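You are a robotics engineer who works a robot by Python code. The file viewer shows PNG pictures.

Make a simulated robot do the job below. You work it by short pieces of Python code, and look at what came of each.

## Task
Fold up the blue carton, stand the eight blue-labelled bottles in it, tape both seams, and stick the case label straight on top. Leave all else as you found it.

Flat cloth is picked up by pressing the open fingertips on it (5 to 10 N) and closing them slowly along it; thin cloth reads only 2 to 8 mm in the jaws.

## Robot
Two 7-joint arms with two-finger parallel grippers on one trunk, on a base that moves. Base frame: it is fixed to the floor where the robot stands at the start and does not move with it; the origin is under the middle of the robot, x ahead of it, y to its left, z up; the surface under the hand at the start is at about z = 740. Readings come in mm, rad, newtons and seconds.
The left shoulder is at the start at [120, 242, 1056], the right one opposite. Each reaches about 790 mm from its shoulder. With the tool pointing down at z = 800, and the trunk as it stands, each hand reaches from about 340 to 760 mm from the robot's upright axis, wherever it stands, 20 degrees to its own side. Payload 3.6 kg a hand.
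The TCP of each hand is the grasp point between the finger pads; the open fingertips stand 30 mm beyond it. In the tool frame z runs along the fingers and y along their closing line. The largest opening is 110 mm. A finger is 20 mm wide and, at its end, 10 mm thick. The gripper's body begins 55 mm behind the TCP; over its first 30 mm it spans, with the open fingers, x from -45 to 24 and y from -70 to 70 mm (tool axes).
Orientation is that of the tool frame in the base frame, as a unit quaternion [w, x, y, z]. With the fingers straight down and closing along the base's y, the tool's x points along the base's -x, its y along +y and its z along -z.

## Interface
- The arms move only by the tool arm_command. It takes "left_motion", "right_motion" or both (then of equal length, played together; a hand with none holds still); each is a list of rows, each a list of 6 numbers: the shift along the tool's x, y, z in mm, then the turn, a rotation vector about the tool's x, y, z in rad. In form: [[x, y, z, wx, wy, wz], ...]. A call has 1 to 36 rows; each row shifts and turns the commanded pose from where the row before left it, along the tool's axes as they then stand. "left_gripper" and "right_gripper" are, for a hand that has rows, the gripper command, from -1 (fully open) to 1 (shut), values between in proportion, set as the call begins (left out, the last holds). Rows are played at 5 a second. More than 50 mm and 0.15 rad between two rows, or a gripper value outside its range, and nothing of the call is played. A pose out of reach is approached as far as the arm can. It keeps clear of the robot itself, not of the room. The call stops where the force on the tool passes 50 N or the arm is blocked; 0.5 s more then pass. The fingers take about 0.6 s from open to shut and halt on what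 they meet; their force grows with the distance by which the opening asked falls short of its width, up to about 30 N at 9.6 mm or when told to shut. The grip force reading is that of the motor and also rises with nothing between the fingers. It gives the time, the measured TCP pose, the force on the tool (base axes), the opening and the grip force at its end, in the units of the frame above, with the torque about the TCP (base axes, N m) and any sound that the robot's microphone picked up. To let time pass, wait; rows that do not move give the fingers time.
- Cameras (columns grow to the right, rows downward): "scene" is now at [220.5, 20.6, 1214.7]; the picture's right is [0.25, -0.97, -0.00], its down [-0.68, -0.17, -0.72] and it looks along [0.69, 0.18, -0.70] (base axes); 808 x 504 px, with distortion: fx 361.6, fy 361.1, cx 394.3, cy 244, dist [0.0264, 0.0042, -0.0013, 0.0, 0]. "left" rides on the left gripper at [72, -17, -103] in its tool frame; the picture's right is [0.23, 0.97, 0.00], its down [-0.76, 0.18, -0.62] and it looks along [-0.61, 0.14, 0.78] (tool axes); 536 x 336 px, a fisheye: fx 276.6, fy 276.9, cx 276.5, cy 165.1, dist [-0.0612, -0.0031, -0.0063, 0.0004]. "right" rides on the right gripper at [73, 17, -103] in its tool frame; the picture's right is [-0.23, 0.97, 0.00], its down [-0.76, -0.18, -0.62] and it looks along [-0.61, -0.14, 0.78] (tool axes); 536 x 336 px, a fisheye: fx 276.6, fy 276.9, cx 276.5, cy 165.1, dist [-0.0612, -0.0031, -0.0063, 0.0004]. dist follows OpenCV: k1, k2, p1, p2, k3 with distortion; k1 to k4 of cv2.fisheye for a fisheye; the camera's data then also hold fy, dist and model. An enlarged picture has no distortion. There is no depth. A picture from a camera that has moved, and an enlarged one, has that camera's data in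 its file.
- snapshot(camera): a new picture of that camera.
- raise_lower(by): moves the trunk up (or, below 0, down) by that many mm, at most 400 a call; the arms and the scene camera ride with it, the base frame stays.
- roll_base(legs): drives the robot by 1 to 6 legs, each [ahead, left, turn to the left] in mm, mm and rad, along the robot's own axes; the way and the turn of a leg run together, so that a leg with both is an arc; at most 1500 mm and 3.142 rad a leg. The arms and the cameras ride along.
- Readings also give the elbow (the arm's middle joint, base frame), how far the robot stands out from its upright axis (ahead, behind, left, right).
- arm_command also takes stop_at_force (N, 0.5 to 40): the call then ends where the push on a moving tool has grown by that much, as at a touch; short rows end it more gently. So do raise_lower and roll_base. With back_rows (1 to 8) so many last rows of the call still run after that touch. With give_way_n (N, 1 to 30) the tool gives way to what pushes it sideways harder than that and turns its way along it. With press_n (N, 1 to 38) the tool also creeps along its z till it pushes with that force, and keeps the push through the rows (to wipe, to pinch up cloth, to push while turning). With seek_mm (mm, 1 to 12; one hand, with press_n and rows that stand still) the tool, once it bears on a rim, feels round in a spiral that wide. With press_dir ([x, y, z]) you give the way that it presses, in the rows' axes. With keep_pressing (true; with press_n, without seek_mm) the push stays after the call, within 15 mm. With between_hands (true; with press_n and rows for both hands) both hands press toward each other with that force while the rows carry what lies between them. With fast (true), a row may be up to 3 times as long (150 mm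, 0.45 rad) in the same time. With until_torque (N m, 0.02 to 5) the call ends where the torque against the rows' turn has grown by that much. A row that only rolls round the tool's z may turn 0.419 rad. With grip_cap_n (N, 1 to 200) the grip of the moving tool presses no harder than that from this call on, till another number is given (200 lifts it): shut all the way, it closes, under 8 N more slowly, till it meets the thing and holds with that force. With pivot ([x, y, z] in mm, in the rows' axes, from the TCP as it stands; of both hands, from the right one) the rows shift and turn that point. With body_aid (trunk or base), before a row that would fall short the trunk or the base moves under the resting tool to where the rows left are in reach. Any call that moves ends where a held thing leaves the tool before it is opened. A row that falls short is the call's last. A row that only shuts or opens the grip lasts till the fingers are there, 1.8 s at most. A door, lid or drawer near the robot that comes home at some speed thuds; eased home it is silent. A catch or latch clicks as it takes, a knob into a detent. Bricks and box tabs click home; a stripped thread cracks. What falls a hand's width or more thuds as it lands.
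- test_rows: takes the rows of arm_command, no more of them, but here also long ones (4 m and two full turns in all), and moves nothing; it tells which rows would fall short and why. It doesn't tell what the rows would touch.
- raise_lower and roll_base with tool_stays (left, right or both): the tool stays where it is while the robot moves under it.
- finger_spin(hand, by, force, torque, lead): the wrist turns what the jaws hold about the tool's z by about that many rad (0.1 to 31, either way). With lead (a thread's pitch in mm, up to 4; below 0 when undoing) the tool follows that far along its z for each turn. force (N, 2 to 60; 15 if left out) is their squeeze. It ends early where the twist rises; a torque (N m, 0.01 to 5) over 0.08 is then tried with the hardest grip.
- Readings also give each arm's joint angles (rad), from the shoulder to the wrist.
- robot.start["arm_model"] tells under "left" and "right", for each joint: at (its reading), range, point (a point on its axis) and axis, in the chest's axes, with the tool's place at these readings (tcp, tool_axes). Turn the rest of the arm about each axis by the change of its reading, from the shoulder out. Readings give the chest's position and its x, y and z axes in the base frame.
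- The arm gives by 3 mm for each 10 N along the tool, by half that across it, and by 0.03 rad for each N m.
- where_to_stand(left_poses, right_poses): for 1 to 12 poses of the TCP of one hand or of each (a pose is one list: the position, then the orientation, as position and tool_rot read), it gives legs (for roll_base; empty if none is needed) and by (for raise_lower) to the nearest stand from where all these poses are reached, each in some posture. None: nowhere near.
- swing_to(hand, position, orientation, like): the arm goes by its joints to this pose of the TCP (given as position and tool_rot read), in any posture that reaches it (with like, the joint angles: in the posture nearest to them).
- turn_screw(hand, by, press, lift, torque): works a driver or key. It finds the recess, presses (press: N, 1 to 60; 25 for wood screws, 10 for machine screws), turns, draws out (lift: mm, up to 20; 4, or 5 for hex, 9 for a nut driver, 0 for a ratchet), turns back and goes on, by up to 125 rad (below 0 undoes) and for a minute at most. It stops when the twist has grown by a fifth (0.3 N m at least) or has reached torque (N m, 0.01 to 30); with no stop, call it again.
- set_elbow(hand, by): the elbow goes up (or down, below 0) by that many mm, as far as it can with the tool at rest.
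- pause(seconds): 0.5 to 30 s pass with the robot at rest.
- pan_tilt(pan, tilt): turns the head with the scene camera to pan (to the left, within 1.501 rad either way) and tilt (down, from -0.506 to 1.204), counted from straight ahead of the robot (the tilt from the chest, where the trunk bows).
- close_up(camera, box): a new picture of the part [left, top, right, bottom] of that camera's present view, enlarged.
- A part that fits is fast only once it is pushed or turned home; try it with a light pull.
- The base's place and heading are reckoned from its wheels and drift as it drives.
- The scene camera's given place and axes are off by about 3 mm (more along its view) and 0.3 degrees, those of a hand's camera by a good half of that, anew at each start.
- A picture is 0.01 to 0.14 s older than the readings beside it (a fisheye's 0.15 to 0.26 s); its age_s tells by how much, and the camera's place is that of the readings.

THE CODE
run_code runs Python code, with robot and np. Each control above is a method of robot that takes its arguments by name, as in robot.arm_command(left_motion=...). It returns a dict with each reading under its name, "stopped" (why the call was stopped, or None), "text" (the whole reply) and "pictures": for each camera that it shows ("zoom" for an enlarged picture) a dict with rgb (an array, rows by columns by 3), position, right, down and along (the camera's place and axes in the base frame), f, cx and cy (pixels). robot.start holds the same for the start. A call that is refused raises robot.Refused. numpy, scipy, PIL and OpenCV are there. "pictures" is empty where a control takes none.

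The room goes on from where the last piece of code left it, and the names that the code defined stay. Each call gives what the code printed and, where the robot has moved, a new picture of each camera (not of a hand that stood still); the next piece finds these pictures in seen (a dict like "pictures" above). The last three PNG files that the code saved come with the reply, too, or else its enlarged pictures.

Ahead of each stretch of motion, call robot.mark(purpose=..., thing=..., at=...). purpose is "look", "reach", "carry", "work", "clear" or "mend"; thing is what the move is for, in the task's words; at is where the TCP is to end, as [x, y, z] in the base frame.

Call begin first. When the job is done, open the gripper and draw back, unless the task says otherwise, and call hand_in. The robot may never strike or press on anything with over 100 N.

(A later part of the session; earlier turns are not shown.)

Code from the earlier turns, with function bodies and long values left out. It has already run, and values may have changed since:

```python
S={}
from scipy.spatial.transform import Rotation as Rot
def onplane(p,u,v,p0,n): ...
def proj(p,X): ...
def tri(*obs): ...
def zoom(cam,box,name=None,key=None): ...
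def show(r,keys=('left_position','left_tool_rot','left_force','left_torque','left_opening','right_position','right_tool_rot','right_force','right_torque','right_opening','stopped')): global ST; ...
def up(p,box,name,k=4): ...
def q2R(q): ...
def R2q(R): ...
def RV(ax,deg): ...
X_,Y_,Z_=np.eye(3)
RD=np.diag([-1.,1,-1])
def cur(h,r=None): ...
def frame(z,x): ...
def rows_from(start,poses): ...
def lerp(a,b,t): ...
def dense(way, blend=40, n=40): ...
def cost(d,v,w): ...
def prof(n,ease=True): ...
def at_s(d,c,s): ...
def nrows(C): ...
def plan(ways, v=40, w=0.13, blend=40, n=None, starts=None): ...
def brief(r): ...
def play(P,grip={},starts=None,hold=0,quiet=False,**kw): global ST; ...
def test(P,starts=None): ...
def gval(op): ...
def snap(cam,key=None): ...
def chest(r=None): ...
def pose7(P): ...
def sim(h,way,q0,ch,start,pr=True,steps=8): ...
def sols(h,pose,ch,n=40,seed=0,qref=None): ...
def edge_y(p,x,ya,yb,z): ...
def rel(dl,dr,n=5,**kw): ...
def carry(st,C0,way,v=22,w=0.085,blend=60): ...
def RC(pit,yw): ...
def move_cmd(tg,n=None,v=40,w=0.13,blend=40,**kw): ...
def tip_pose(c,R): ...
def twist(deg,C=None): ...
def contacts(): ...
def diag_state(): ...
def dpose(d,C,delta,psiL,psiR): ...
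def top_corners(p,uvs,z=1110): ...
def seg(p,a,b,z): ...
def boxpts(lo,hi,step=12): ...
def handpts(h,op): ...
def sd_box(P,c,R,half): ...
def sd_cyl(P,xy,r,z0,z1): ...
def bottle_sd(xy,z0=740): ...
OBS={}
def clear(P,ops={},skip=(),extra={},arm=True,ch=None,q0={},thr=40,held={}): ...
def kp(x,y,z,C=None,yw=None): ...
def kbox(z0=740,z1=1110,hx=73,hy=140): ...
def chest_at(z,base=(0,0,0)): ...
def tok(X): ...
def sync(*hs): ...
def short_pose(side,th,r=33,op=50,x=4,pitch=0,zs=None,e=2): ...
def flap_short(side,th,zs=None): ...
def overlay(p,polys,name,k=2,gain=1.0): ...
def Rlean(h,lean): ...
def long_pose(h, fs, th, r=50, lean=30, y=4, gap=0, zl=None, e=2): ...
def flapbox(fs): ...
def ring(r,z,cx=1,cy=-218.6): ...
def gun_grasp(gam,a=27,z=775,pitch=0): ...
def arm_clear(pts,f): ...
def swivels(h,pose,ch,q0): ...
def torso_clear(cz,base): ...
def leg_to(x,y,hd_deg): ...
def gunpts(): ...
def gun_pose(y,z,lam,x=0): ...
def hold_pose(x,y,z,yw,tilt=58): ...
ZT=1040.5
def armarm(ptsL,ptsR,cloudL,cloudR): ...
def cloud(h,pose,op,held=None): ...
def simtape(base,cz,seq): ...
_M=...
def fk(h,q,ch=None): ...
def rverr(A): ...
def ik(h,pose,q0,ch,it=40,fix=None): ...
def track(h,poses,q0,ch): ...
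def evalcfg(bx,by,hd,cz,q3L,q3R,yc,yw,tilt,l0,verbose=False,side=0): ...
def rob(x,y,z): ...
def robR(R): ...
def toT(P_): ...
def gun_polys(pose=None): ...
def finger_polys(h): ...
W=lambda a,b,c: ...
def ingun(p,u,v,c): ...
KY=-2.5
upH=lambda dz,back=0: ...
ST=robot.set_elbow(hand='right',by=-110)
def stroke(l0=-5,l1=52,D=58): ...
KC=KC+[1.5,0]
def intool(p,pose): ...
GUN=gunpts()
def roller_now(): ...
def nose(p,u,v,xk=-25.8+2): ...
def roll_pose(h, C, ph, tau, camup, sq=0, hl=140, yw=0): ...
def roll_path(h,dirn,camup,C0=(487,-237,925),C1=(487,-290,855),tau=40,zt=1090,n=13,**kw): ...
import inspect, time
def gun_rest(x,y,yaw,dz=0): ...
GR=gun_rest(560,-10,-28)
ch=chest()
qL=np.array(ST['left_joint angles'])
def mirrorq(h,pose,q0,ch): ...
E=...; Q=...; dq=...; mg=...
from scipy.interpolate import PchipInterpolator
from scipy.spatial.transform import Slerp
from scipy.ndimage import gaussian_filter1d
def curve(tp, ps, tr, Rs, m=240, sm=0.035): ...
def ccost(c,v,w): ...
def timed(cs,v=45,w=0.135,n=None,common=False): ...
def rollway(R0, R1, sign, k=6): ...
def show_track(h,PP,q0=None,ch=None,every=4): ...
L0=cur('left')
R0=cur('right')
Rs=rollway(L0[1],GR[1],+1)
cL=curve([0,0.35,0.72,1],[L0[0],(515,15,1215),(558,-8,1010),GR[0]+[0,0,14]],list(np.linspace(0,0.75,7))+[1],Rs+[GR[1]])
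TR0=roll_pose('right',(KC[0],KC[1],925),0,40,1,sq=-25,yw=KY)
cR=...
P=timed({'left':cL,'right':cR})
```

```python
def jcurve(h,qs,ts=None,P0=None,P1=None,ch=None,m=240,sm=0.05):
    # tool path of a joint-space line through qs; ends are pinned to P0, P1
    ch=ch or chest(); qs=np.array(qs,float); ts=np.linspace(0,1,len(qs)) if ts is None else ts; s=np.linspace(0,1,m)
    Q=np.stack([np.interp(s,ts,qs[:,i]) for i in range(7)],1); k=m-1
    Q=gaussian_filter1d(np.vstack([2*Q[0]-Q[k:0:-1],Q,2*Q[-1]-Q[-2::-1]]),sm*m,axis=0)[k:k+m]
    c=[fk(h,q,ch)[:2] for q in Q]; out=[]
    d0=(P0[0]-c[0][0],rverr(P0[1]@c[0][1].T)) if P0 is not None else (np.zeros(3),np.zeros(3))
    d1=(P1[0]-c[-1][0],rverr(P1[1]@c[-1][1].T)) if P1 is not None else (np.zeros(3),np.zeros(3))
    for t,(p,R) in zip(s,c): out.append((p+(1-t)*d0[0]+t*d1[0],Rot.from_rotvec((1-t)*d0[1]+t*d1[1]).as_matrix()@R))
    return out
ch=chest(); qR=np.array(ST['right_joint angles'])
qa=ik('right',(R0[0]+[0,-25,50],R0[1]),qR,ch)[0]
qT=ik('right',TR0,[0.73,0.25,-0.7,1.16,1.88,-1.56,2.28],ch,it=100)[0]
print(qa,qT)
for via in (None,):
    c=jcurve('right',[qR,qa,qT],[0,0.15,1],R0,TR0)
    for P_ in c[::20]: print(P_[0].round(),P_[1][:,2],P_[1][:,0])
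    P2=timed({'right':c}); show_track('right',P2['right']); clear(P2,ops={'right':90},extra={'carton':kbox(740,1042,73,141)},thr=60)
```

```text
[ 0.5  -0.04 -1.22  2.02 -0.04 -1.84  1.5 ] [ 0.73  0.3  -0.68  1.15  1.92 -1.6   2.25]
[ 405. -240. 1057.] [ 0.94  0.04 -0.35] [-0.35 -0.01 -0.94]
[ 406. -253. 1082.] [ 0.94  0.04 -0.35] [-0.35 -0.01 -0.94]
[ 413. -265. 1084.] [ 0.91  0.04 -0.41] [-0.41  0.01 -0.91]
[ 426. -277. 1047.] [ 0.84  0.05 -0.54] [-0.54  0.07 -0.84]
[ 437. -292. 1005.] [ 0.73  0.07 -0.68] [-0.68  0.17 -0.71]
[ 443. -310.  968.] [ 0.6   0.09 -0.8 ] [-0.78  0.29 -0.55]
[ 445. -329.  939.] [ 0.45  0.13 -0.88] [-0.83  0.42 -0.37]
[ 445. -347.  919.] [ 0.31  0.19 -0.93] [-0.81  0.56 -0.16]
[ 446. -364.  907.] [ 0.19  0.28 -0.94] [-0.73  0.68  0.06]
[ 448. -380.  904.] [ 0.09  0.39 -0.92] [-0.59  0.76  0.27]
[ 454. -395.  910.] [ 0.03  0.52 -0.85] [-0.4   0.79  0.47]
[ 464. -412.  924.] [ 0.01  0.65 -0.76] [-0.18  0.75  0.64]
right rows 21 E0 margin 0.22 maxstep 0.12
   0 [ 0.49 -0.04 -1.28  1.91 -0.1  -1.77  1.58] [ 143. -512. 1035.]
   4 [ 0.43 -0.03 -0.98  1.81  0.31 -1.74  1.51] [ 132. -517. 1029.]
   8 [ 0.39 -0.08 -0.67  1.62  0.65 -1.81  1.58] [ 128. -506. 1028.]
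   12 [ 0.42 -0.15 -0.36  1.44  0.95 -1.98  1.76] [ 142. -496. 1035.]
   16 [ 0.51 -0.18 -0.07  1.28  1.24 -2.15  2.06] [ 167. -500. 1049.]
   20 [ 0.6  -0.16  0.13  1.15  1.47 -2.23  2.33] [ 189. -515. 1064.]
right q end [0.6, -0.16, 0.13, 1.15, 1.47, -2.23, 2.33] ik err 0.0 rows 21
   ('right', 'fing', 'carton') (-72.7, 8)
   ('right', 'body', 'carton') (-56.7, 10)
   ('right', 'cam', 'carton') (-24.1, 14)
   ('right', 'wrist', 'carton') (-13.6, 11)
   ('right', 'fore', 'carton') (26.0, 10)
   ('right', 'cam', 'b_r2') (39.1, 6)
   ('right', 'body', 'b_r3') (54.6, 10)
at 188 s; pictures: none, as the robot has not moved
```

```python
print(TR0[0])
def Rd(yaw,tilt): return RV(Z_,yaw)@RV(Y_,-tilt)@RD
for v2,R2,v3,R3 in [((435,-440,1085),Rd(-3,60),(455,-495,1000),RV(X_,10)@Rd(-35,20)),
              ((440,-470,1085),Rd(-3,60),(465,-490,985),RV(X_,15)@Rd(-45,15)),
              ((450,-470,1085),Rd(-10,50),(470,-480,975),RV(X_,20)@Rd(-50,10))]:
    cR=curve([0,0.1,0.42,0.72,1],[R0[0],R0[0]+[5,-25,42],v2,v3,TR0[0]],[0,0.15,0.42,0.72,1],[R0[1],R0[1],R2,R3,TR0[1]])
    P=timed({'left':cL,'right':cR})
    QR,_=show_track('right',P['right'],every=6)
    clear({'right':P['right']},ops={'right':100},extra={'carton':kbox(740,1042,73,141)},thr=60)
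    r=test(P)
```

```text
[ 478.73 -430.34  944.28]
right rows 34 E0 margin 0.13 maxstep 0.10
   0 [ 0.49 -0.04 -1.29  1.89 -0.12 -1.76  1.59] [ 143. -513. 1035.]
   6 [ 0.48  0.3  -0.95  2.21  0.27 -1.8   1.42] [ 126. -621. 1041.]
   12 [ 0.42  0.13 -0.58  2.05  0.71 -2.15  1.54] [ 127. -577. 1031.]
   18 [ 0.48 -0.12 -0.22  1.73  0.97 -2.49  1.76] [ 157. -510. 1043.]
   24 [ 0.57 -0.25  0.05  1.48  1.18 -2.58  2.07] [ 184. -483. 1063.]
   30 [ 0.62 -0.27  0.26  1.23  1.31 -2.44  2.26] [ 196. -485. 1072.]
   33 [ 0.63 -0.27  0.33  1.15  1.34 -2.35  2.3 ] [ 197. -487. 1073.]
right q end [0.63, -0.27, 0.33, 1.15, 1.34, -2.35, 2.3] ik err 0.3 rows 34
   ('right', 'fing', 'carton') (7.0, 0)
   ('right', 'body', 'carton') (40.2, 13)
   ('right', 'cam', 'carton') (42.4, 19)
every row is in reach
right rows 34 E0 margin 0.19 maxstep 0.10
   0 [ 0.49 -0.04 -1.29  1.9  -0.12 -1.76  1.59] [ 143. -513. 1035.]
   6 [ 0.49  0.34 -0.96  2.22  0.26 -1.76  1.42] [ 126. -632. 1045.]
   12 [ 0.46  0.24 -0.63  2.08  0.72 -2.05  1.57] [ 129. -608. 1039.]
   18 [ 0.5  -0.02 -0.33  1.75  1.02 -2.4   1.83] [ 157. -541. 1042.]
   24 [ 0.58 -0.17 -0.05  1.46  1.23 -2.51  2.1 ] [ 184. -507. 1060.]
   30 [ 0.61 -0.2   0.15  1.23  1.38 -2.38  2.28] [ 193. -503. 1068.]
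   33 [ 0.61 -0.21  0.22  1.15  1.41 -2.29  2.32] [ 192. -502. 1067.]
right q end [0.61, -0.21, 0.22, 1.15, 1.41, -2.29, 2.32] ik err 0.1 rows 34
   ('right', 'fing', 'carton') (7.3, 0)
   ('right', 'cam', 'carton') (38.5, 19)
   ('right', 'body', 'carton') (45.9, 16)
every row is in reach
right rows 34 E0 margin 0.10 maxstep 0.10
   0 [ 0.49 -0.04 -1.29  1.89 -0.12 -1.76  1.59] [ 143. -513. 1035.]
   6 [ 0.46  0.18 -0.88  2.17  0.33 -1.93  1.4 ] [ 131. -584. 1034.]
   12 [ 0.43  0.02 -0.47  2.01  0.71 -2.23  1.48] [ 136. -545. 1031.]
   18 [ 0.49 -0.2  -0.15  1.71  0.91 -2.45  1.7 ] [ 162. -490. 1047.]
   24 [ 0.6  -0.28  0.11  1.41  1.11 -2.53  1.99] [ 190. -479. 1069.]
   30 [ 0.64 -0.29  0.31  1.21  1.27 -2.44  2.23] [ 200. -480. 1076.]
   33 [ 0.64 -0.3   0.37  1.15  1.3  -2.37  2.29] [ 199. -481. 1076.]
right q end [0.64, -0.3, 0.37, 1.15, 1.3, -2.37, 2.29] ik err 0.1 rows 34
   ('right', 'fing', 'carton') (6.6, 0)
   ('right', 'cam', 'carton') (42.0, 19)
   ('right', 'body', 'carton') (45.5, 17)
every row is in reach
at 188 s; pictures: scene
```

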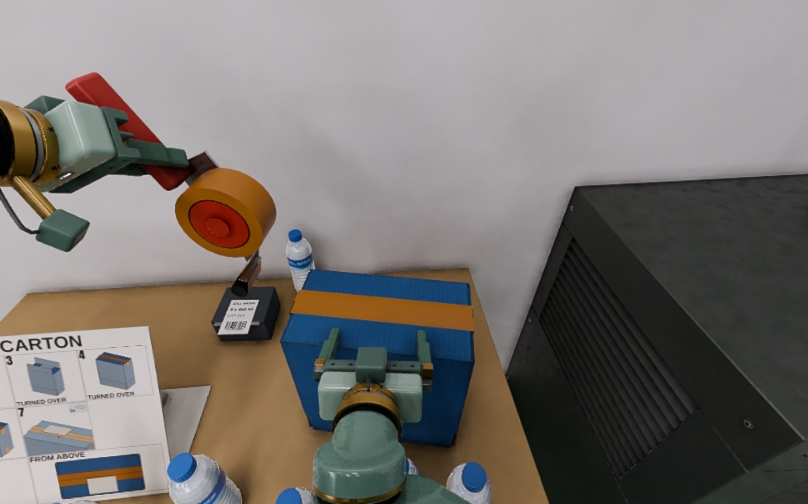

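```python
H2=hold_pose(-55,-5,ZT,5,68); Rc=(H2[0]-[0,0,10],H2[1]); print(Rc[0],cur('right')[0],gun_pose(205,1085,25)[0],cur('left')[0])
v2,R2,v3,R3=(440,-470,1085),Rd(-3,60),(465,-490,985),RV(X_,15)@Rd(-45,15)
cR=curve([0,0.12,0.42,0.72,1],[Rc[0],R0[0]+[3,-12,42],v2,v3,TR0[0]],[0,0.15,0.42,0.72,1],[Rc[1],Rc[1],R2,R3,TR0[1]],sm=0.025)
GRh=(GR[0]+[0,0,20],GR[1])
cL=curve([0,0.35,0.72,1],[L0[0],(515,15,1215),(558,-8,1010),GRh[0]],list(np.linspace(0,0.75,7))+[1],Rs+[GR[1]])
P=timed({'left':cL,'right':cR},n=36)
print([p[0].round().tolist() for p in P['right'][:3]],[p[0].round().tolist() for p in P['left'][-4:]])
robot.mark(purpose='carry',thing='tape gun (laid down to free both hands)',at=GR[0].tolist())
r=play(P,starts={'right':Rc})
print(ST['left_joint angles'],ST['right_joint angles'])
```

```text
[ 407.94 -241.05 1051.01] [ 404.9 -240.5 1057.2] [ 492.88   19.85 1279.87] [ 490.8   22.8 1278.3]
[[408.0, -244.0, 1064.0], [408.0, -251.0, 1087.0], [411.0, -277.0, 1097.0]] [[559.0, -9.0, 890.0], [560.0, -10.0, 848.0], [560.0, -10.0, 815.0], [560.0, -10.0, 797.0]]
left [494.6, 22.2, 1271.2] z [0.8, -0.278, -0.531] x [-0.59, -0.19, -0.79] F [0.3, 0.9, -3.3] T [0.2, 0.03, 0.0] op 21.9 gf 29.4 elb [129.2, 259.7, 1302.2]
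right [407.5, -246.2, 1068.7] z [0.927, 0.041, -0.372] x [-0.37, -0.01, -0.93] F [0.6, -0.6, -1.0] T [-0.01, -0.01, -0.02] op 109.8 gf 0.1 elb [145.3, -510.7, 1032.6]
stopped: None ["right hand out of reach, approached as far as the arm can: row 2 (row 2: the arm would meet the robot's body; short by 15.0 mm and 0.0 rad)", "left joints allow a turn about the tool's z of: [4.189, -1.745]", "right joints allow a turn about the tool's z of: [0.349, -1.745]"]
[2.005, 1.707, -1.674, 2.327, 1.489, -1.066, 1.269] [0.499, -0.047, -1.286, 1.909, -0.072, -1.791, 1.585]
at 189 s; pictures: scene, right, left
```

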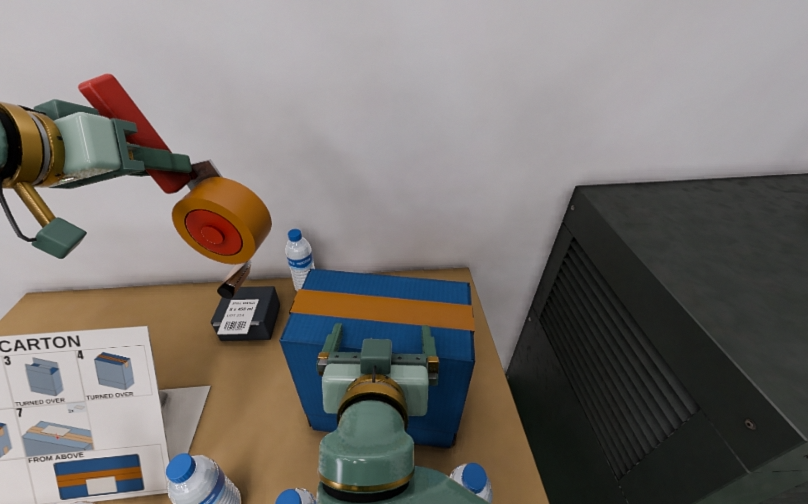

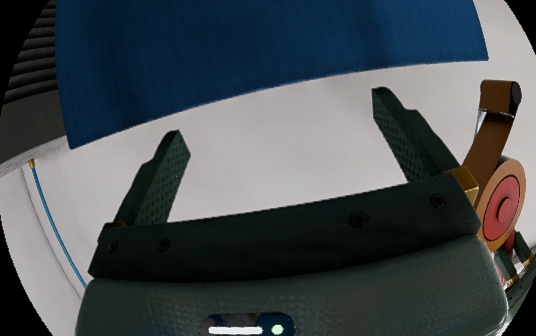

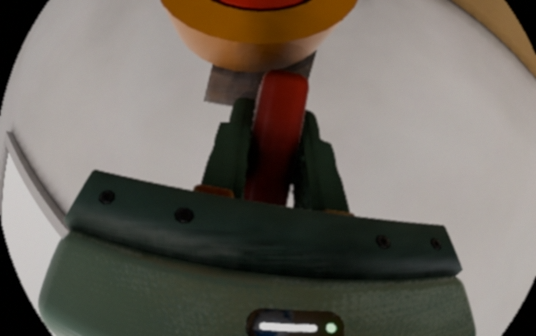

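```python
def ok(P,starts=None):
    rows={h+'_motion':rows_from((starts or {}).get(h) or cur(h),P[h]) for h in P}
    N=len(next(iter(rows.values())))
    if N>36:
        idx=np.unique(np.round(np.linspace(0,N-1,36)).astype(int))
        rows={h+'_motion':rows_from((starts or {}).get(h) or cur(h),[P[h][i] for i in idx]) for h in P}
    t=robot.test_rows(**rows)['text']; print('TEST:',t[:400]); return t.startswith('every row is in reach')
sync(); L0=cur('left'); R0=cur('right')
Rs=rollway(L0[1],GR[1],+1)
cR=curve([0,0.12,0.40,0.72,1],[R0[0],R0[0]+[14,-50,16],v2,v3,TR0[0]],[0,0.15,0.40,0.72,1],[R0[1],R0[1],R2,R3,TR0[1]],sm=0.025)
cL=curve([0,0.35,0.72,1],[L0[0],(515,15,1215),(558,-8,1010),GRh[0]],list(np.linspace(0,0.75,7))+[1],Rs+[GR[1]])
P=timed({'left':cL,'right':cR},n=36)
clear(P,ops={'right':110},extra={'carton':kbox(740,1041,73,141)},held={'left':GUN},thr=38)
if ok(P):
    robot.mark(purpose='carry',thing='tape gun (laid down to free both hands)',at=GR[0].tolist())
    r=play(P)
    print(ST['left_joint angles'],ST['right_joint angles'])
```

```text
left q end [1.04, 0.85, -1.92, 1.2, 0.68, -0.16, -2.17] ik err 0.2 rows 36
right q end [0.6, -0.19, 0.19, 1.17, 1.45, -2.29, 2.35] ik err 0.2 rows 36
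hand-hand 151 at 0
   ('right', 'fing', 'carton') (10.7, 0)
   ('left', 'held', 'table') (22.1, 35)
   ('left', 'fing', 'table') (26.2, 35)
   ('left', 'fore', 'card') (30.4, 35)
   ('left', 'wrist', 'card') (36.4, 34)
   ('left', 'body', 'carton') (36.6, 35)
   ('left', 'held', 'disp') (37.4, 34)
TEST: every row is in reach
left [560.9, -13.7, 798.0] z [0.496, -0.263, -0.828] x [0.73, -0.39, 0.56] F [0.1, -0.4, -4.5] T [0.08, 0.32, 0.0] op 21.9 gf 30.1 elb [309.9, 132.0, 1178.8]
right [478.7, -431.9, 946.6] z [0.028, 0.765, -0.644] x [0.03, 0.64, 0.77] F [-0.3, -0.2, -0.6] T [0.02, 0.05, 0.01] op 109.8 gf 0.1 elb [190.5, -518.6, 1058.8]
stopped: None ["left joints allow a turn about the tool's z of: [2.793, -6.283]", "right joints allow a turn about the tool's z of: [0.524, -5.236]"]
[1.066, 0.853, -1.951, 1.22, 0.658, -0.182, -2.129] [0.599, -0.147, 0.115, 1.183, 1.517, -2.271, 2.381]
at 197 s; pictures: scene, right, left
```

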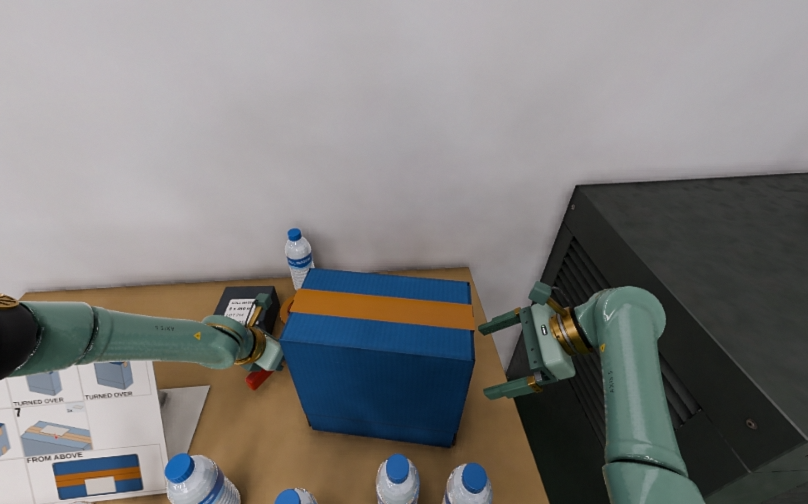

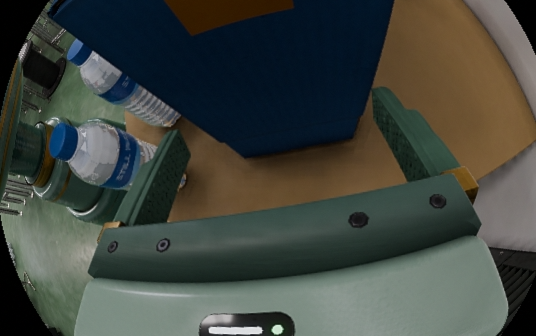

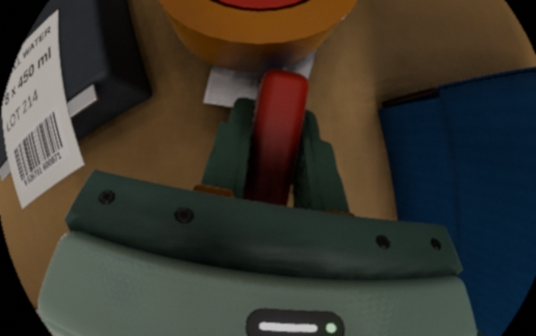

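```python
pr=seen['right']; S['rleg']=pr; S['s_turn']=seen['scene']; S['lgunrest']=seen['left']
n_=RV(Z_,KY)@Y_
for uv in [(191,35),(293,8),(245,157),(353,137)]: print(tok(onplane(pr,*uv,kp(0,-140,900),n_)))
sync()
robot.mark(purpose='carry',thing='tape gun (laid down to free both hands)',at=GR[0].tolist())
r=move_cmd({'left':[(np.r_[cur('left')[0][:2],775.5],GR[1])]},n=5,stop_at_force=4.5)
```

```text
[ -27.9  -140.    976.48]
[  20.82 -140.    976.13]
[ -72.22 -140.    737.33]
[  66.21 -140.    737.81]
left [561.6, -12.1, 775.1] z [0.516, -0.271, -0.813] x [0.72, -0.38, 0.58] F [0.7, 0.2, 0.4] T [0.15, 0.19, -0.01] op 21.9 gf 29.9 elb [300.8, 117.4, 1155.4]
right [478.2, -432.1, 946.6] z [0.026, 0.764, -0.645] x [0.03, 0.64, 0.76] F [-0.2, 0.4, 0.0] T [0.02, 0.01, -0.01] op 109.8 gf 0.0 elb [190.5, -518.6, 1058.8]
stopped: None ["left joints allow a turn about the tool's z of: [2.967, -6.283]"]
at 199 s; pictures: scene, left
```

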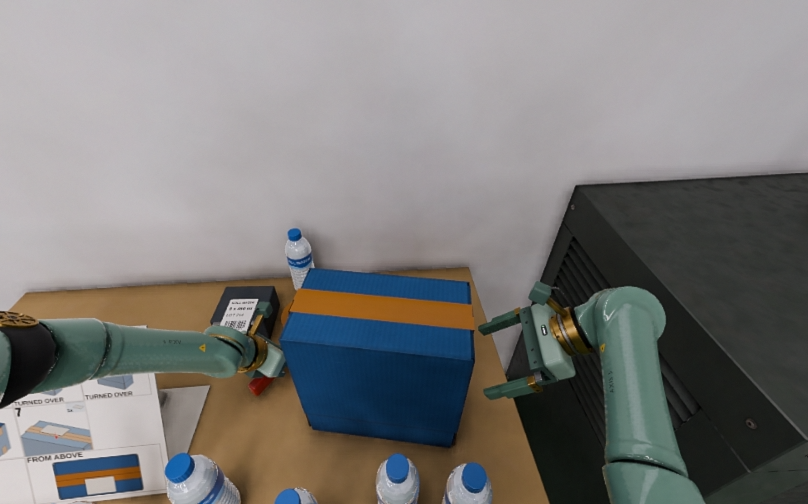

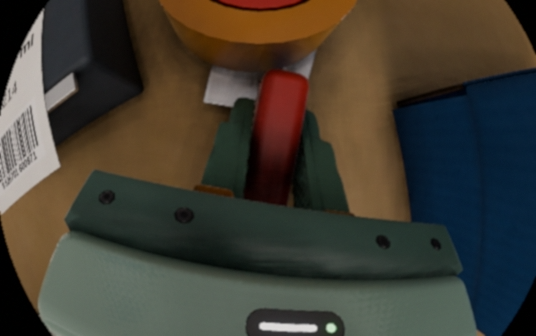

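```python
GREST=cur('left'); S['lgunrest2']=seen['left']; QREST=np.array(ST['left_joint angles']); print(QREST)
GUNW=GREST[0]+GUN@GREST[1].T
from scipy.spatial import cKDTree
_gt=cKDTree(GUNW); OBS['gun']=lambda P_: _gt.query(P_)[0]
sync(); ch=chest()
TL0=roll_pose('left',(KC[0],KC[1],925),0,40,0,sq=-25,yw=KY)
qT=ik('left',TL0,[0.85,1.05,-1.26,1.38,-1.18,1.12,1.2],ch,it=100)[0]; print(qT,TL0[0])
A=(GREST[0]-45*GREST[1][:,2]+[0,0,25],GREST[1]); qa=ik('left',A,QREST,ch)[0]; print(qa)
c=jcurve('left',[QREST,qa,qT],[0,0.15,1],GREST,TL0,sm=0.03)
for P_ in c[::20]: print(P_[0].round(),P_[1][:,2],P_[1][:,0])
P2=timed({'left':c}); show_track('left',P2['left']); clear(P2,ops={'left':70},extra={'carton':kbox(740,1042,73,141)},thr=50)
ok(P2)
```

```text
[ 0.97  0.81 -1.86  1.11  0.58 -0.12 -2.12]
[ 0.85  1.09 -1.25  1.36 -1.16  1.17  1.13] [495.57 -44.46 944.28]
[ 1.04  1.03 -1.83  1.46  0.61 -0.29 -2.11]
[562. -12. 775.] [ 0.52 -0.27 -0.81] [ 0.72 -0.38  0.58]
[550.  -4. 807.] [ 0.51 -0.27 -0.81] [ 0.72 -0.38  0.58]
[545.  -5. 838.] [ 0.53 -0.3  -0.79] [ 0.73 -0.31  0.61]
[558. -22. 861.] [ 0.57 -0.4  -0.72] [ 0.76 -0.07  0.64]
[566. -39. 883.] [ 0.58 -0.51 -0.64] [0.79 0.16 0.59]
[568. -54. 902.] [ 0.55 -0.61 -0.57] [0.83 0.33 0.44]
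[565. -66. 919.] [ 0.5  -0.69 -0.52] [0.86 0.44 0.24]
[557. -74. 932.] [ 0.43 -0.76 -0.5 ] [ 0.87  0.49 -0.  ]
[547. -77. 941.] [ 0.34 -0.8  -0.49] [ 0.83  0.5  -0.25]
[534. -76. 946.] [ 0.24 -0.83 -0.51] [ 0.72  0.5  -0.48]
[521. -70. 947.] [ 0.15 -0.83 -0.54] [ 0.54  0.52 -0.66]
[507. -59. 947.] [ 0.05 -0.81 -0.59] [ 0.29  0.57 -0.76]
left rows 23 E0 margin 0.04 maxstep 0.19
   0 [ 0.99  0.87 -1.86  1.22  0.58 -0.17 -2.12] [ 296.  136. 1170.]
   4 [ 0.96  1.04 -1.68  1.44  0.65 -0.08 -1.95] [ 272.  173. 1193.]
   8 [ 1.25  1.01 -2.06  1.42  0.78  0.31 -1.65] [ 299.  165. 1227.]
   12 [ 1.5   0.93 -2.4   1.4   0.62  0.64 -1.04] [ 323.  149. 1261.]
   16 [ 1.58  0.92 -2.5   1.38  0.28  0.81 -0.3 ] [ 327.  148. 1276.]
   20 [ 1.63  0.94 -2.52  1.36 -0.07  0.92  0.43] [ 325.  152. 1286.]
   22 [ 1.64  0.94 -2.53  1.36 -0.18  0.95  0.65] [ 324.  153. 1288.]
left q end [1.64, 0.94, -2.53, 1.36, -0.18, 0.95, 0.65] ik err 0.2 rows 23
   ('left', 'fing', 'carton') (-12.2, 16)
   ('left', 'wrist', 'card') (11.0, 12)
   ('left', 'fing', 'gun') (21.3, 0)
   ('left', 'body', 'carton') (21.9, 8)
   ('left', 'fing', 'table') (23.1, 0)
   ('left', 'fore', 'card') (27.9, 0)
   ('left', 'body', 'gun') (28.8, 0)
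   ('left', 'fing', 'disp') (34.6, 0)
   ('left', 'cam', 'card') (40.4, 22)
TEST: every row is in reach
at 199 s; pictures: scene
```

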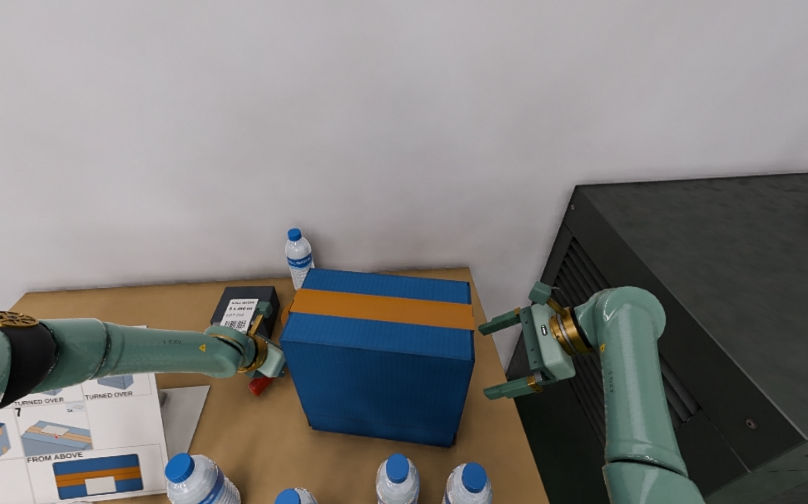

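```python
def minclear(h,PP,PT,op,ob,held=None,step=3):
    H=np.vstack(list(handpts(h,op).values()))[::step]
    if held is not None: H=np.vstack([H,held])
    best=(1e9,None,None)
    for i,(P_,pts) in enumerate(zip(PP,PT)):
        W_=P_[0]+H@P_[1].T
        for k,f in ob.items():
            d=min(f(W_).min(),arm_clear(pts,f))
            if d<best[0]: best=(round(float(d),1),k,i)
    return best
def turn_path(h,camup,C0,C1,tau=40,zt=1000,sq=0,yw0=None,yw1=None,m=240,tau1=None):
    yw0=KY if yw0 is None else yw0; yw1=yw0 if yw1 is None else yw1; tau1=tau if tau1 is None else tau1
    C0=np.array(C0,float); C1=np.array(C1,float); s=np.linspace(0,1,m)
    sm_=lambda x: (lambda u:u*u*(3-2*u))(np.clip(x,0,1))
    u=np.clip((s-0.05)/0.86,0,1); ph=180*(0.5*u+0.5*sm_(u))
    z=PchipInterpolator([0,0.08,0.4,0.6,0.9,1],[C0[2],C0[2]+35,zt,zt-10,C1[2]+50,C1[2]])(s); out=[]
    for si,p_,zi in zip(s,ph,z):
        f=sm_((si-0.05)/0.8); C=C0+(C1-C0)*f; C[2]=zi; c_=np.cos(np.radians(p_))
        out.append(roll_pose(h,C,-p_,(tau if c_>0 else tau1)*c_,camup,sq=sq,yw=yw0+(yw1-yw0)*f))
    return out
C0=np.r_[KC,925.]; C1=np.array([487,-290,855.])
TPL=turn_path('left',0,C0,C1)[::8]; TPR=turn_path('right',1,C0,C1)[::8]
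print('right from present posture'); Q,PT=show_track('right',TPR,every=5)
ob={k:OBS[k] for k in ('card','disp','b_c')}; ob['carton']=kbox(740,1042,73,141)
rng=np.random.default_rng(0); res=[]
def dirv(az,el): return np.array([np.cos(np.radians(el))*np.cos(np.radians(az)),np.cos(np.radians(el))*np.sin(np.radians(az)),-np.sin(np.radians(el))])
RsL=rollway(GREST[1],TL0[1],-1,k=20)
def mk(par):
    p1=par[0:3]; p2=par[3:6]; z1=dirv(*par[6:8]); z2=dirv(*par[8:10])
    def bend(R,z):
        ax=np.cross(R[:,2],z); an=np.arcsin(np.linalg.norm(ax)); return Rot.from_rotvec(ax/np.linalg.norm(ax)*an).as_matrix()@R
    return curve([0,0.12,0.42,0.72,1],[GREST[0],A[0],p1,p2,TL0[0]],[0,0.1,0.42,0.72,1],[GREST[1],GREST[1],bend(RsL[6],z1),bend(RsL[13],z2),TL0[1]],m=120)
t0=time.time()
while time.time()-t0<40:
    par=np.r_[rng.uniform([520,-40,880],[600,10,1000]),rng.uniform([500,-45,930],[590,0,1020]),rng.uniform([-60,15],[0,60]),rng.uniform([-90,20],[-30,65])]
    c=mk(par); PP=c[::5]+[c[-1]]
    Q,PT,E,mg,dq=track('left',PP,QREST,ch)
    if E>2 or Q[-1][5]<0.3: continue
    mc=minclear('left',PP[:-1],PT[:-1],75,ob,step=6)
    res.append((mc[0],round(mg,2),round(ccost(c,45,0.135)[-1],1),Q[-1].round(2),par.round()))
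res.sort(key=lambda r_:-min(r_[0],25)+r_[3][4]*5)
print(len(res))
for r_ in res[:8]: print(r_)
```

```text
right from present posture
right rows 30 E32 margin 0.00 maxstep 0.94
   0 [ 0.58 -0.19  0.08  1.18  1.45 -2.19  2.35] [ 188. -504. 1058.]
   5 [ 0.47 -0.21  0.09  1.51  1.49 -2.19  2.25] [ 160. -492. 1041.]
   10 [ 0.37 -0.23  0.25  1.5   1.7  -2.01  1.44] [ 133. -486. 1027.]
   15 [ 0.76 -0.09  0.34  0.69  2.15 -2.47  0.62] [ 223. -549. 1088.]
   20 [ 1.14 -0.08  0.88  0.2   1.11 -2.49 -0.36] [ 284. -577. 1180.]
   25 [ 0.82 -0.33  0.68  0.99  1.2  -2.62 -0.72] [ 237. -484. 1106.]
   29 [ 0.72 -0.3   0.65  0.94  0.99 -2.23 -1.19] [ 217. -489. 1084.]
614
(25.1, np.float64(0.1), np.float64(24.9), array([ 1.62,  0.96, -2.47,  1.36, -0.24,  0.95,  0.68]), array([570., -27., 994., 511., -36., 984., -14.,  15., -55.,  23.]))
(27.9, np.float64(0.04), np.float64(23.3), array([ 1.64,  0.95, -2.52,  1.36, -0.18,  0.95,  0.65]), array([ 572.,    0.,  892.,  530.,  -44., 1013.,  -17.,   31.,  -60.,   20.]))
(26.6, np.float64(0.04), np.float64(24.5), array([ 1.65,  0.94, -2.53,  1.36, -0.18,  0.95,  0.64]), array([541.,   8., 886., 551.,  -9., 997.,  -2.,  25., -53.,  26.]))
(25.6, np.float64(0.04), np.float64(23.8), array([ 1.65,  0.94, -2.53,  1.36, -0.17,  0.95,  0.64]), array([539.,   3., 952., 504., -34., 993., -17.,  18., -57.,  29.]))
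(28.0, np.float64(0.02), np.float64(23.4), array([ 1.65,  0.94, -2.55,  1.36, -0.16,  0.95,  0.63]), array([587.,  -2., 963., 582.,  -8., 946., -15.,  19., -64.,  38.]))
(29.7, np.float64(0.03), np.float64(25.4), array([ 1.65,  0.94, -2.54,  1.36, -0.16,  0.95,  0.64]), array([562.,  -4., 916., 574., -42., 989.,  -9.,  23., -80.,  20.]))
(28.5, np.float64(0.02), np.float64(23.0), array([ 1.65,  0.94, -2.54,  1.36, -0.16,  0.95,  0.63]), array([ 577.,   -4.,  880.,  536.,  -32., 1005.,  -15.,   26.,  -51.,   29.]))
(27.4, np.float64(0.02), np.float64(24.3), array([ 1.65,  0.94, -2.54,  1.36, -0.16,  0.95,  0.63]), array([584., -19., 946., 551., -41., 984., -22.,  23., -85.,  21.]))
at 199 s; pictures: none, as the robot has not moved
```

```python
parL=np.array([560.,-5,925,535,-35,1000,-15,25,-60,24]); cLw=mk(parL)
Q,PT=show_track('left',cLw[::5]+[cLw[-1]],every=0); print(minclear('left',cLw[::5],PT,75,ob), Q[-1]); qLend=Q[-1]
def turn_path(h,camup,C0,C1,tau=40,zt=1060,sq=0,yw0=None,yw1=None,m=240,tau1=None,dx=0,pw=1):
    yw0=KY if yw0 is None else yw0; yw1=yw0 if yw1 is None else yw1; tau1=tau if tau1 is None else tau1
    C0=np.array(C0,float); C1=np.array(C1,float); s=np.linspace(0,1,m)
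    sm_=lambda x: (lambda u:u*u*(3-2*u))(np.clip(x,0,1))
    u=np.clip((s-0.05)/0.86,0,1); ph=180*(0.5*u+0.5*sm_(u))
    z=PchipInterpolator([0,0.08,0.42,0.58,0.9,1],[C0[2],C0[2]+40,zt,zt-10,C1[2]+65,C1[2]])(s); out=[]
    for si,p_,zi in zip(s,ph,z):
        f=sm_((si-0.05)/0.45); C=C0+(C1-C0)*f; C[2]=zi; C[0]+=dx*np.sin(np.pi*np.clip((si-0.3)/0.62,0,1))**2; c_=np.cos(np.radians(p_))
        out.append(roll_pose(h,C,-p_,tau*c_ if c_>0 else -tau1*(-c_)**pw,camup,sq=sq,yw=yw0+(yw1-yw0)*f))
    return out
def elbow_to(h,pose,q,dz,ch):
    # swivel the elbow by about dz with the tool at rest
    z0=fk(h,q,ch)[2][3][2]; q=np.array(q,float)
    for _ in range(200):
        p,R,pts,ax=fk(h,q,ch)
        if abs(pts[3][2]-z0)>=abs(dz): break
        J=np.vstack([np.cross(ax,p-pts).T/300,ax.T]); nv=np.linalg.svd(J)[2][-1]
        d=fk(h,q+0.02*nv,ch)[2][3][2]-pts[3][2]; q=ik(h,pose,q+0.02*nv*np.sign(d*dz),ch)[0]
    return q
ob2={k:OBS[k] for k in ('card','unit','b_c','b_r3','b_r2')}
qRn=np.array(ST['right_joint angles'])
for zt,dx,pw in [(1060,0,1),(1060,-35,1),(1060,-35,1.5),(1030,-35,1.5),(1090,-35,1.5)]:
  for h,camup,q00,dzs in (('right',1,qRn,(0,25,50,80)),('left',0,qLend,(0,-50,-100))):
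    PP=turn_path(h,camup,C0,C1,zt=zt,dx=dx,pw=pw); PP=PP[::7]+[PP[-1]]
    for dz in dzs:
        q=ik(h,PP[0],q00,ch)[0]
        if dz: q=elbow_to(h,PP[0],q,dz,ch)
        Q,PT,E,mg,dq=track(h,PP,q,ch)
        print(zt,dx,pw,h,dz,'E%.0f mg%.2f dq%.2f'%(E,mg,dq),minclear(h,PP,PT,90,ob2,step=8),Q[-1])
```

```text
left rows 25 E0 margin 0.04 maxstep 0.57
(23.6, 'carton', 23) [ 1.64  0.95 -2.52  1.36 -0.18  0.95  0.65]
1060 0 1 right 0 E0 mg0.07 dq0.25 (78.4, 'unit', 18) [ 0.73 -0.27  0.65  0.85  0.94 -2.14 -1.27]
1060 0 1 right 25 E0 mg-0.02 dq0.40 (78.4, 'unit', 18) [ 0.9  -0.4   1.19  0.85  0.42 -2.12 -1.5 ]
1060 0 1 right 50 E0 mg0.00 dq0.40 (78.4, 'unit', 18) [ 0.9  -0.4   1.19  0.85  0.42 -2.12 -1.5 ]
1060 0 1 right 80 E0 mg0.00 dq0.40 (78.4, 'unit', 18) [ 0.9  -0.4   1.19  0.85  0.42 -2.12 -1.5 ]
1060 0 1 left 0 E0 mg0.04 dq0.27 (44.9, 'card', 15) [ 1.31  0.79 -2.21  1.23 -0.24  0.79 -2.39]
1060 0 1 left -50 E0 mg0.67 dq0.26 (44.7, 'card', 15) [ 0.79  0.85 -1.27  1.23 -1.19  1.01 -1.95]
1060 0 1 left -100 E0 mg0.67 dq0.23 (42.8, 'card', 15) [ 0.57  0.77 -0.86  1.23 -1.56  1.2  -1.91]
1060 -35 1 right 0 E0 mg0.03 dq0.32 (81.9, 'unit', 17) [ 0.79 -0.34  0.88  0.85  0.72 -2.15 -1.36]
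1060 -35 1 right 25 E0 mg-0.02 dq0.48 (81.9, 'unit', 17) [ 0.9  -0.4   1.19  0.85  0.42 -2.12 -1.51]
1060 -35 1 right 50 E0 mg0.00 dq0.48 (81.9, 'unit', 17) [ 0.9  -0.4   1.19  0.85  0.42 -2.12 -1.51]
1060 -35 1 right 80 E0 mg0.00 dq0.48 (81.9, 'unit', 17) [ 0.9  -0.4   1.19  0.85  0.42 -2.12 -1.51]
1060 -35 1 left 0 E0 mg0.04 dq0.27 (41.4, 'card', 15) [ 1.31  0.79 -2.21  1.23 -0.24  0.79 -2.38]
1060 -35 1 left -50 E0 mg0.67 dq0.26 (41.4, 'card', 15) [ 0.78  0.85 -1.26  1.23 -1.2   1.01 -1.95]
1060 -35 1 left -100 E0 mg0.67 dq0.23 (40.1, 'card', 16) [ 0.56  0.77 -0.84  1.23 -1.58  1.21 -1.91]
1060 -35 1.5 right 0 E0 mg0.04 dq0.31 (82.1, 'unit', 18) [ 0.78 -0.32  0.83  0.85  0.78 -2.15 -1.34]
1060 -35 1.5 right 25 E0 mg-0.02 dq0.48 (82.1, 'unit', 18) [ 0.9  -0.4   1.19  0.85  0.42 -2.12 -1.51]
1060 -35 1.5 right 50 E0 mg0.00 dq0.48 (82.1, 'unit', 18) [ 0.9  -0.4   1.19  0.85  0.42 -2.12 -1.51]
1060 -35 1.5 right 80 E0 mg0.00 dq0.48 (82.1, 'unit', 18) [ 0.9  -0.4   1.19  0.85  0.42 -2.12 -1.51]
1060 -35 1.5 left 0 E0 mg0.04 dq0.27 (41.4, 'card', 15) [ 1.32  0.79 -2.22  1.23 -0.22  0.79 -2.4 ]
1060 -35 1.5 left -50 E0 mg0.67 dq0.26 (41.4, 'card', 15) [ 0.78  0.85 -1.26  1.23 -1.2   1.01 -1.95]
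1060 -35 1.5 left -100 E0 mg0.67 dq0.23 (40.1, 'card', 16) [ 0.56  0.76 -0.84  1.23 -1.58  1.21 -1.91]
1030 -35 1.5 right 0 E0 mg0.06 dq0.27 (70.2, 'unit', 18) [ 0.73 -0.28  0.67  0.85  0.93 -2.14 -1.27]
1030 -35 1.5 right 25 E0 mg-0.02 dq0.42 (70.2, 'unit', 18) [ 0.9  -0.39  1.18  0.85  0.43 -2.12 -1.5 ]
1030 -35 1.5 right 50 E0 mg0.00 dq0.42 (70.2, 'unit', 18) [ 0.9  -0.39  1.18  0.85  0.43 -2.12 -1.5 ]
1030 -35 1.5 right 80 E0 mg0.00 dq0.42 (70.2, 'unit', 18) [ 0.9  -0.39  1.18  0.85  0.43 -2.12 -1.5 ]
1030 -35 1.5 left 0 E0 mg0.04 dq0.27 (25.2, 'card', 15) [ 1.31  0.79 -2.2   1.23 -0.24  0.79 -2.38]
1030 -35 1.5 left -50 E0 mg0.68 dq0.26 (24.4, 'card', 15) [ 0.77  0.85 -1.24  1.23 -1.22  1.02 -1.95]
1030 -35 1.5 left -100 E0 mg0.71 dq0.23 (23.3, 'card', 16) [ 0.56  0.76 -0.83  1.23 -1.59  1.22 -1.91]
1090 -35 1.5 right 0 E0 mg0.01 dq0.34 (95.3, 'b_r3', 0) [ 0.88 -0.39  1.13  0.85  0.48 -2.13 -1.47]
1090 -35 1.5 right 25 E0 mg-0.02 dq0.48 (95.3, 'b_r3', 0) [ 0.9  -0.4   1.19  0.85  0.42 -2.12 -1.51]
1090 -35 1.5 right 50 E0 mg0.00 dq0.48 (95.3, 'b_r3', 0) [ 0.9  -0.4   1.19  0.85  0.42 -2.12 -1.51]
1090 -35 1.5 right 80 E0 mg0.00 dq0.48 (95.3, 'b_r3', 0) [ 0.9  -0.4   1.19  0.85  0.42 -2.12 -1.51]
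1090 -35 1.5 left 0 E0 mg0.04 dq0.26 (53.8, 'card', 0) [ 1.33  0.78 -2.25  1.23 -0.19  0.79 -2.42]
1090 -35 1.5 left -50 E0 mg0.62 dq0.26 (49.9, 'card', 35) [ 0.8   0.86 -1.3   1.23 -1.17  0.99 -1.96]
1090 -35 1.5 left -100 E0 mg0.62 dq0.23 (50.9, 'card', 35) [ 0.56  0.77 -0.84  1.23 -1.58  1.21 -1.91]
at 199 s; pictures: none, as the robot has not moved
```

```python
for zt,dx,pw,tau1 in [(1060,0,1,40),(1045,0,1,40),(1045,0,1.5,45),(1060,-35,1,40)]:
    PP=turn_path('right',1,C0,C1,zt=zt,dx=dx,pw=pw,tau1=tau1)
    P_=timed({'right':PP},n=35)['right']
    print(zt,dx,pw,ccost(PP,45,0.135)[-1]); ok({'right':[PP[0]]+P_})
```

```text
1060 0 1 27.80358079963279
TEST: every row is in reach
1045 0 1 27.819201447894134
TEST: every row is in reach
1045 0 1.5 28.07440404138564
TEST: every row is in reach
1060 -35 1 27.80356513430883
TEST: every row is in reach
at 199 s; pictures: scene
```

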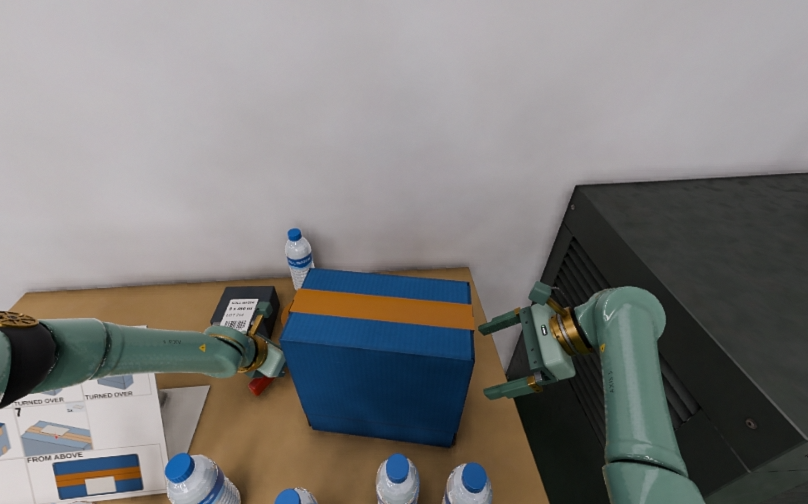

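```python
out=[]
for r_ in res[:40]:
    P_=timed({'left':mk(r_[4])})['left']
    Q,PT,E,mg,dq=track('left',P_,QREST,ch)
    out.append((round(dq,2),len(P_),round(mg,2),minclear('left',P_[2:-1],PT[2:-1],92,ob,step=4),r_[4],Q[-1]))
out.sort(key=lambda o:o[0])
for o in out[:8]: print(o)
```

```text
(np.float64(0.33), 27, np.float64(0.11), (19.5, 'carton', 7), array([570., -27., 994., 511., -36., 984., -14.,  15., -55.,  23.]), array([ 1.61,  0.97, -2.45,  1.36, -0.25,  0.95,  0.69]))
(np.float64(0.37), 25, np.float64(0.05), (21.9, 'carton', 15), array([ 572.,    0.,  892.,  530.,  -44., 1013.,  -17.,   31.,  -60.,   20.]), array([ 1.64,  0.95, -2.52,  1.36, -0.19,  0.95,  0.65]))
(np.float64(0.44), 24, np.float64(0.02), (23.6, 'carton', 20), array([548.,  -9., 904., 529., -32., 994., -11.,  57., -44.,  26.]), array([ 1.65,  0.94, -2.55,  1.36, -0.16,  0.95,  0.63]))
(np.float64(0.46), 25, np.float64(0.03), (23.2, 'carton', 21), array([571.,   3., 969., 501., -38., 987., -23.,  30., -45.,  24.]), array([ 1.65,  0.94, -2.53,  1.36, -0.17,  0.95,  0.64]))
(np.float64(0.47), 24, np.float64(0.02), (24.4, 'carton', 20), array([593.,  -1., 931., 553., -20., 992.,  -9.,  45., -44.,  27.]), array([ 1.65,  0.94, -2.54,  1.36, -0.16,  0.95,  0.63]))
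(np.float64(0.51), 26, np.float64(0.01), (23.7, 'carton', 22), array([584., -13., 945., 571., -25., 971., -16.,  23., -34.,  21.]), array([ 1.66,  0.93, -2.55,  1.36, -0.15,  0.95,  0.63]))
(np.float64(0.54), 23, np.float64(0.02), (23.5, 'carton', 19), array([586., -12., 886., 533., -33., 949., -21.,  52., -44.,  34.]), array([ 1.66,  0.93, -2.55,  1.36, -0.15,  0.95,  0.63]))
(np.float64(0.56), 26, np.float64(0.04), (17.6, 'carton', 18), array([584., -19., 946., 551., -41., 984., -22.,  23., -85.,  21.]), array([ 1.65,  0.94, -2.53,  1.36, -0.18,  0.95,  0.64]))
at 199 s; pictures: none, as the robot has not moved
```

```python
sync()
P_=timed({'left':mk(out[1][4])})['left']
TP=turn_path('left',0,C0,C1,zt=1055)
a=ok({'left':P_+timed({'left':TP},n=11)['left']})
b=ok({'left':P_})
if a and b:
    robot.mark(purpose='reach',thing='blue carton (left end wall, to turn it over)',at=TL0[0].tolist())
    r=play({'left':[cur('left')]*2+P_},grip={'left':gval(90)})
    print(ST['left_joint angles'])
```

```text
TEST: every row is in reach
TEST: every row is in reach
left [495.0, -40.7, 944.9] z [-0.038, -0.77, -0.637] x [0.03, 0.64, -0.77] F [-0.5, 0.0, 0.2] T [-0.04, 0.01, 0.01] op 90.4 gf 0.1 elb [315.4, 160.9, 1278.9]
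right [479.0, -431.6, 946.2] z [0.026, 0.764, -0.645] x [0.03, 0.64, 0.76] F [-0.8, 0.3, 0.4] T [0.0, -0.01, 0.0] op 109.8 gf 0.1 elb [188.7, -519.9, 1056.4]
stopped: None ["left joints allow a turn about the tool's z of: [4.014, -2.269]"]
[1.59, 0.995, -2.407, 1.353, -0.307, 0.965, 0.717]
at 206 s; pictures: scene, left
```

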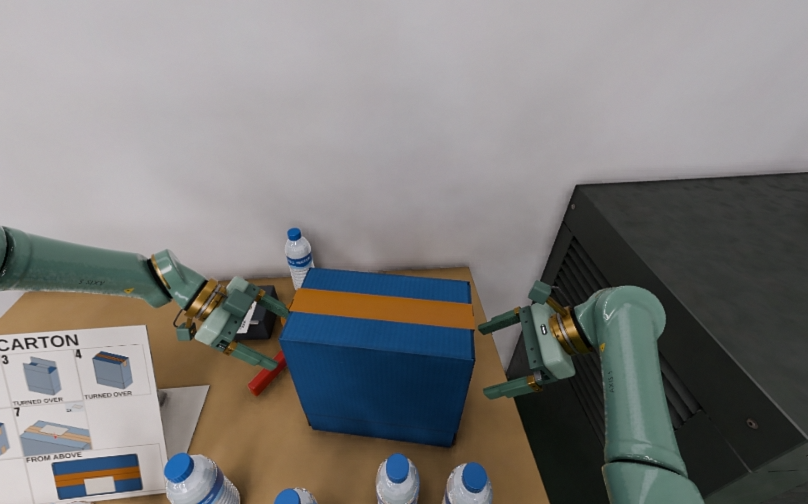

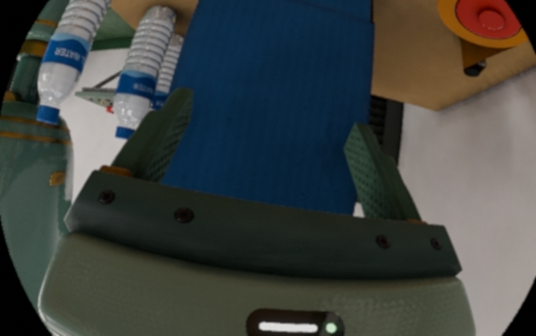

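```python
S['s_turn2']=seen['scene']
pz=zoom('scene',[230,230,570,460],None,'turn0')
def boxpolys(z0,z1,hx=72.5,hy=140,C=None,yw=None):
    c=[(-hx,-hy),(hx,-hy),(hx,hy),(-hx,hy),(-hx,-hy)]
    return [np.array([kp(x,y,z1,C,yw) for x,y in c]),np.array([kp(x,y,z0,C,yw) for x,y in c])]+[np.array([kp(x,y,z0,C,yw),kp(x,y,z1,C,yw)]) for x,y in c[:4]]
overlay(pz,boxpolys(740,1040),'a.png',k=2,gain=1.2)
overlay(seen['left'],boxpolys(740,1040),'b.png',k=2,gain=1.5)
```

```text
at 206 s; pictures: a.png, b.png
```

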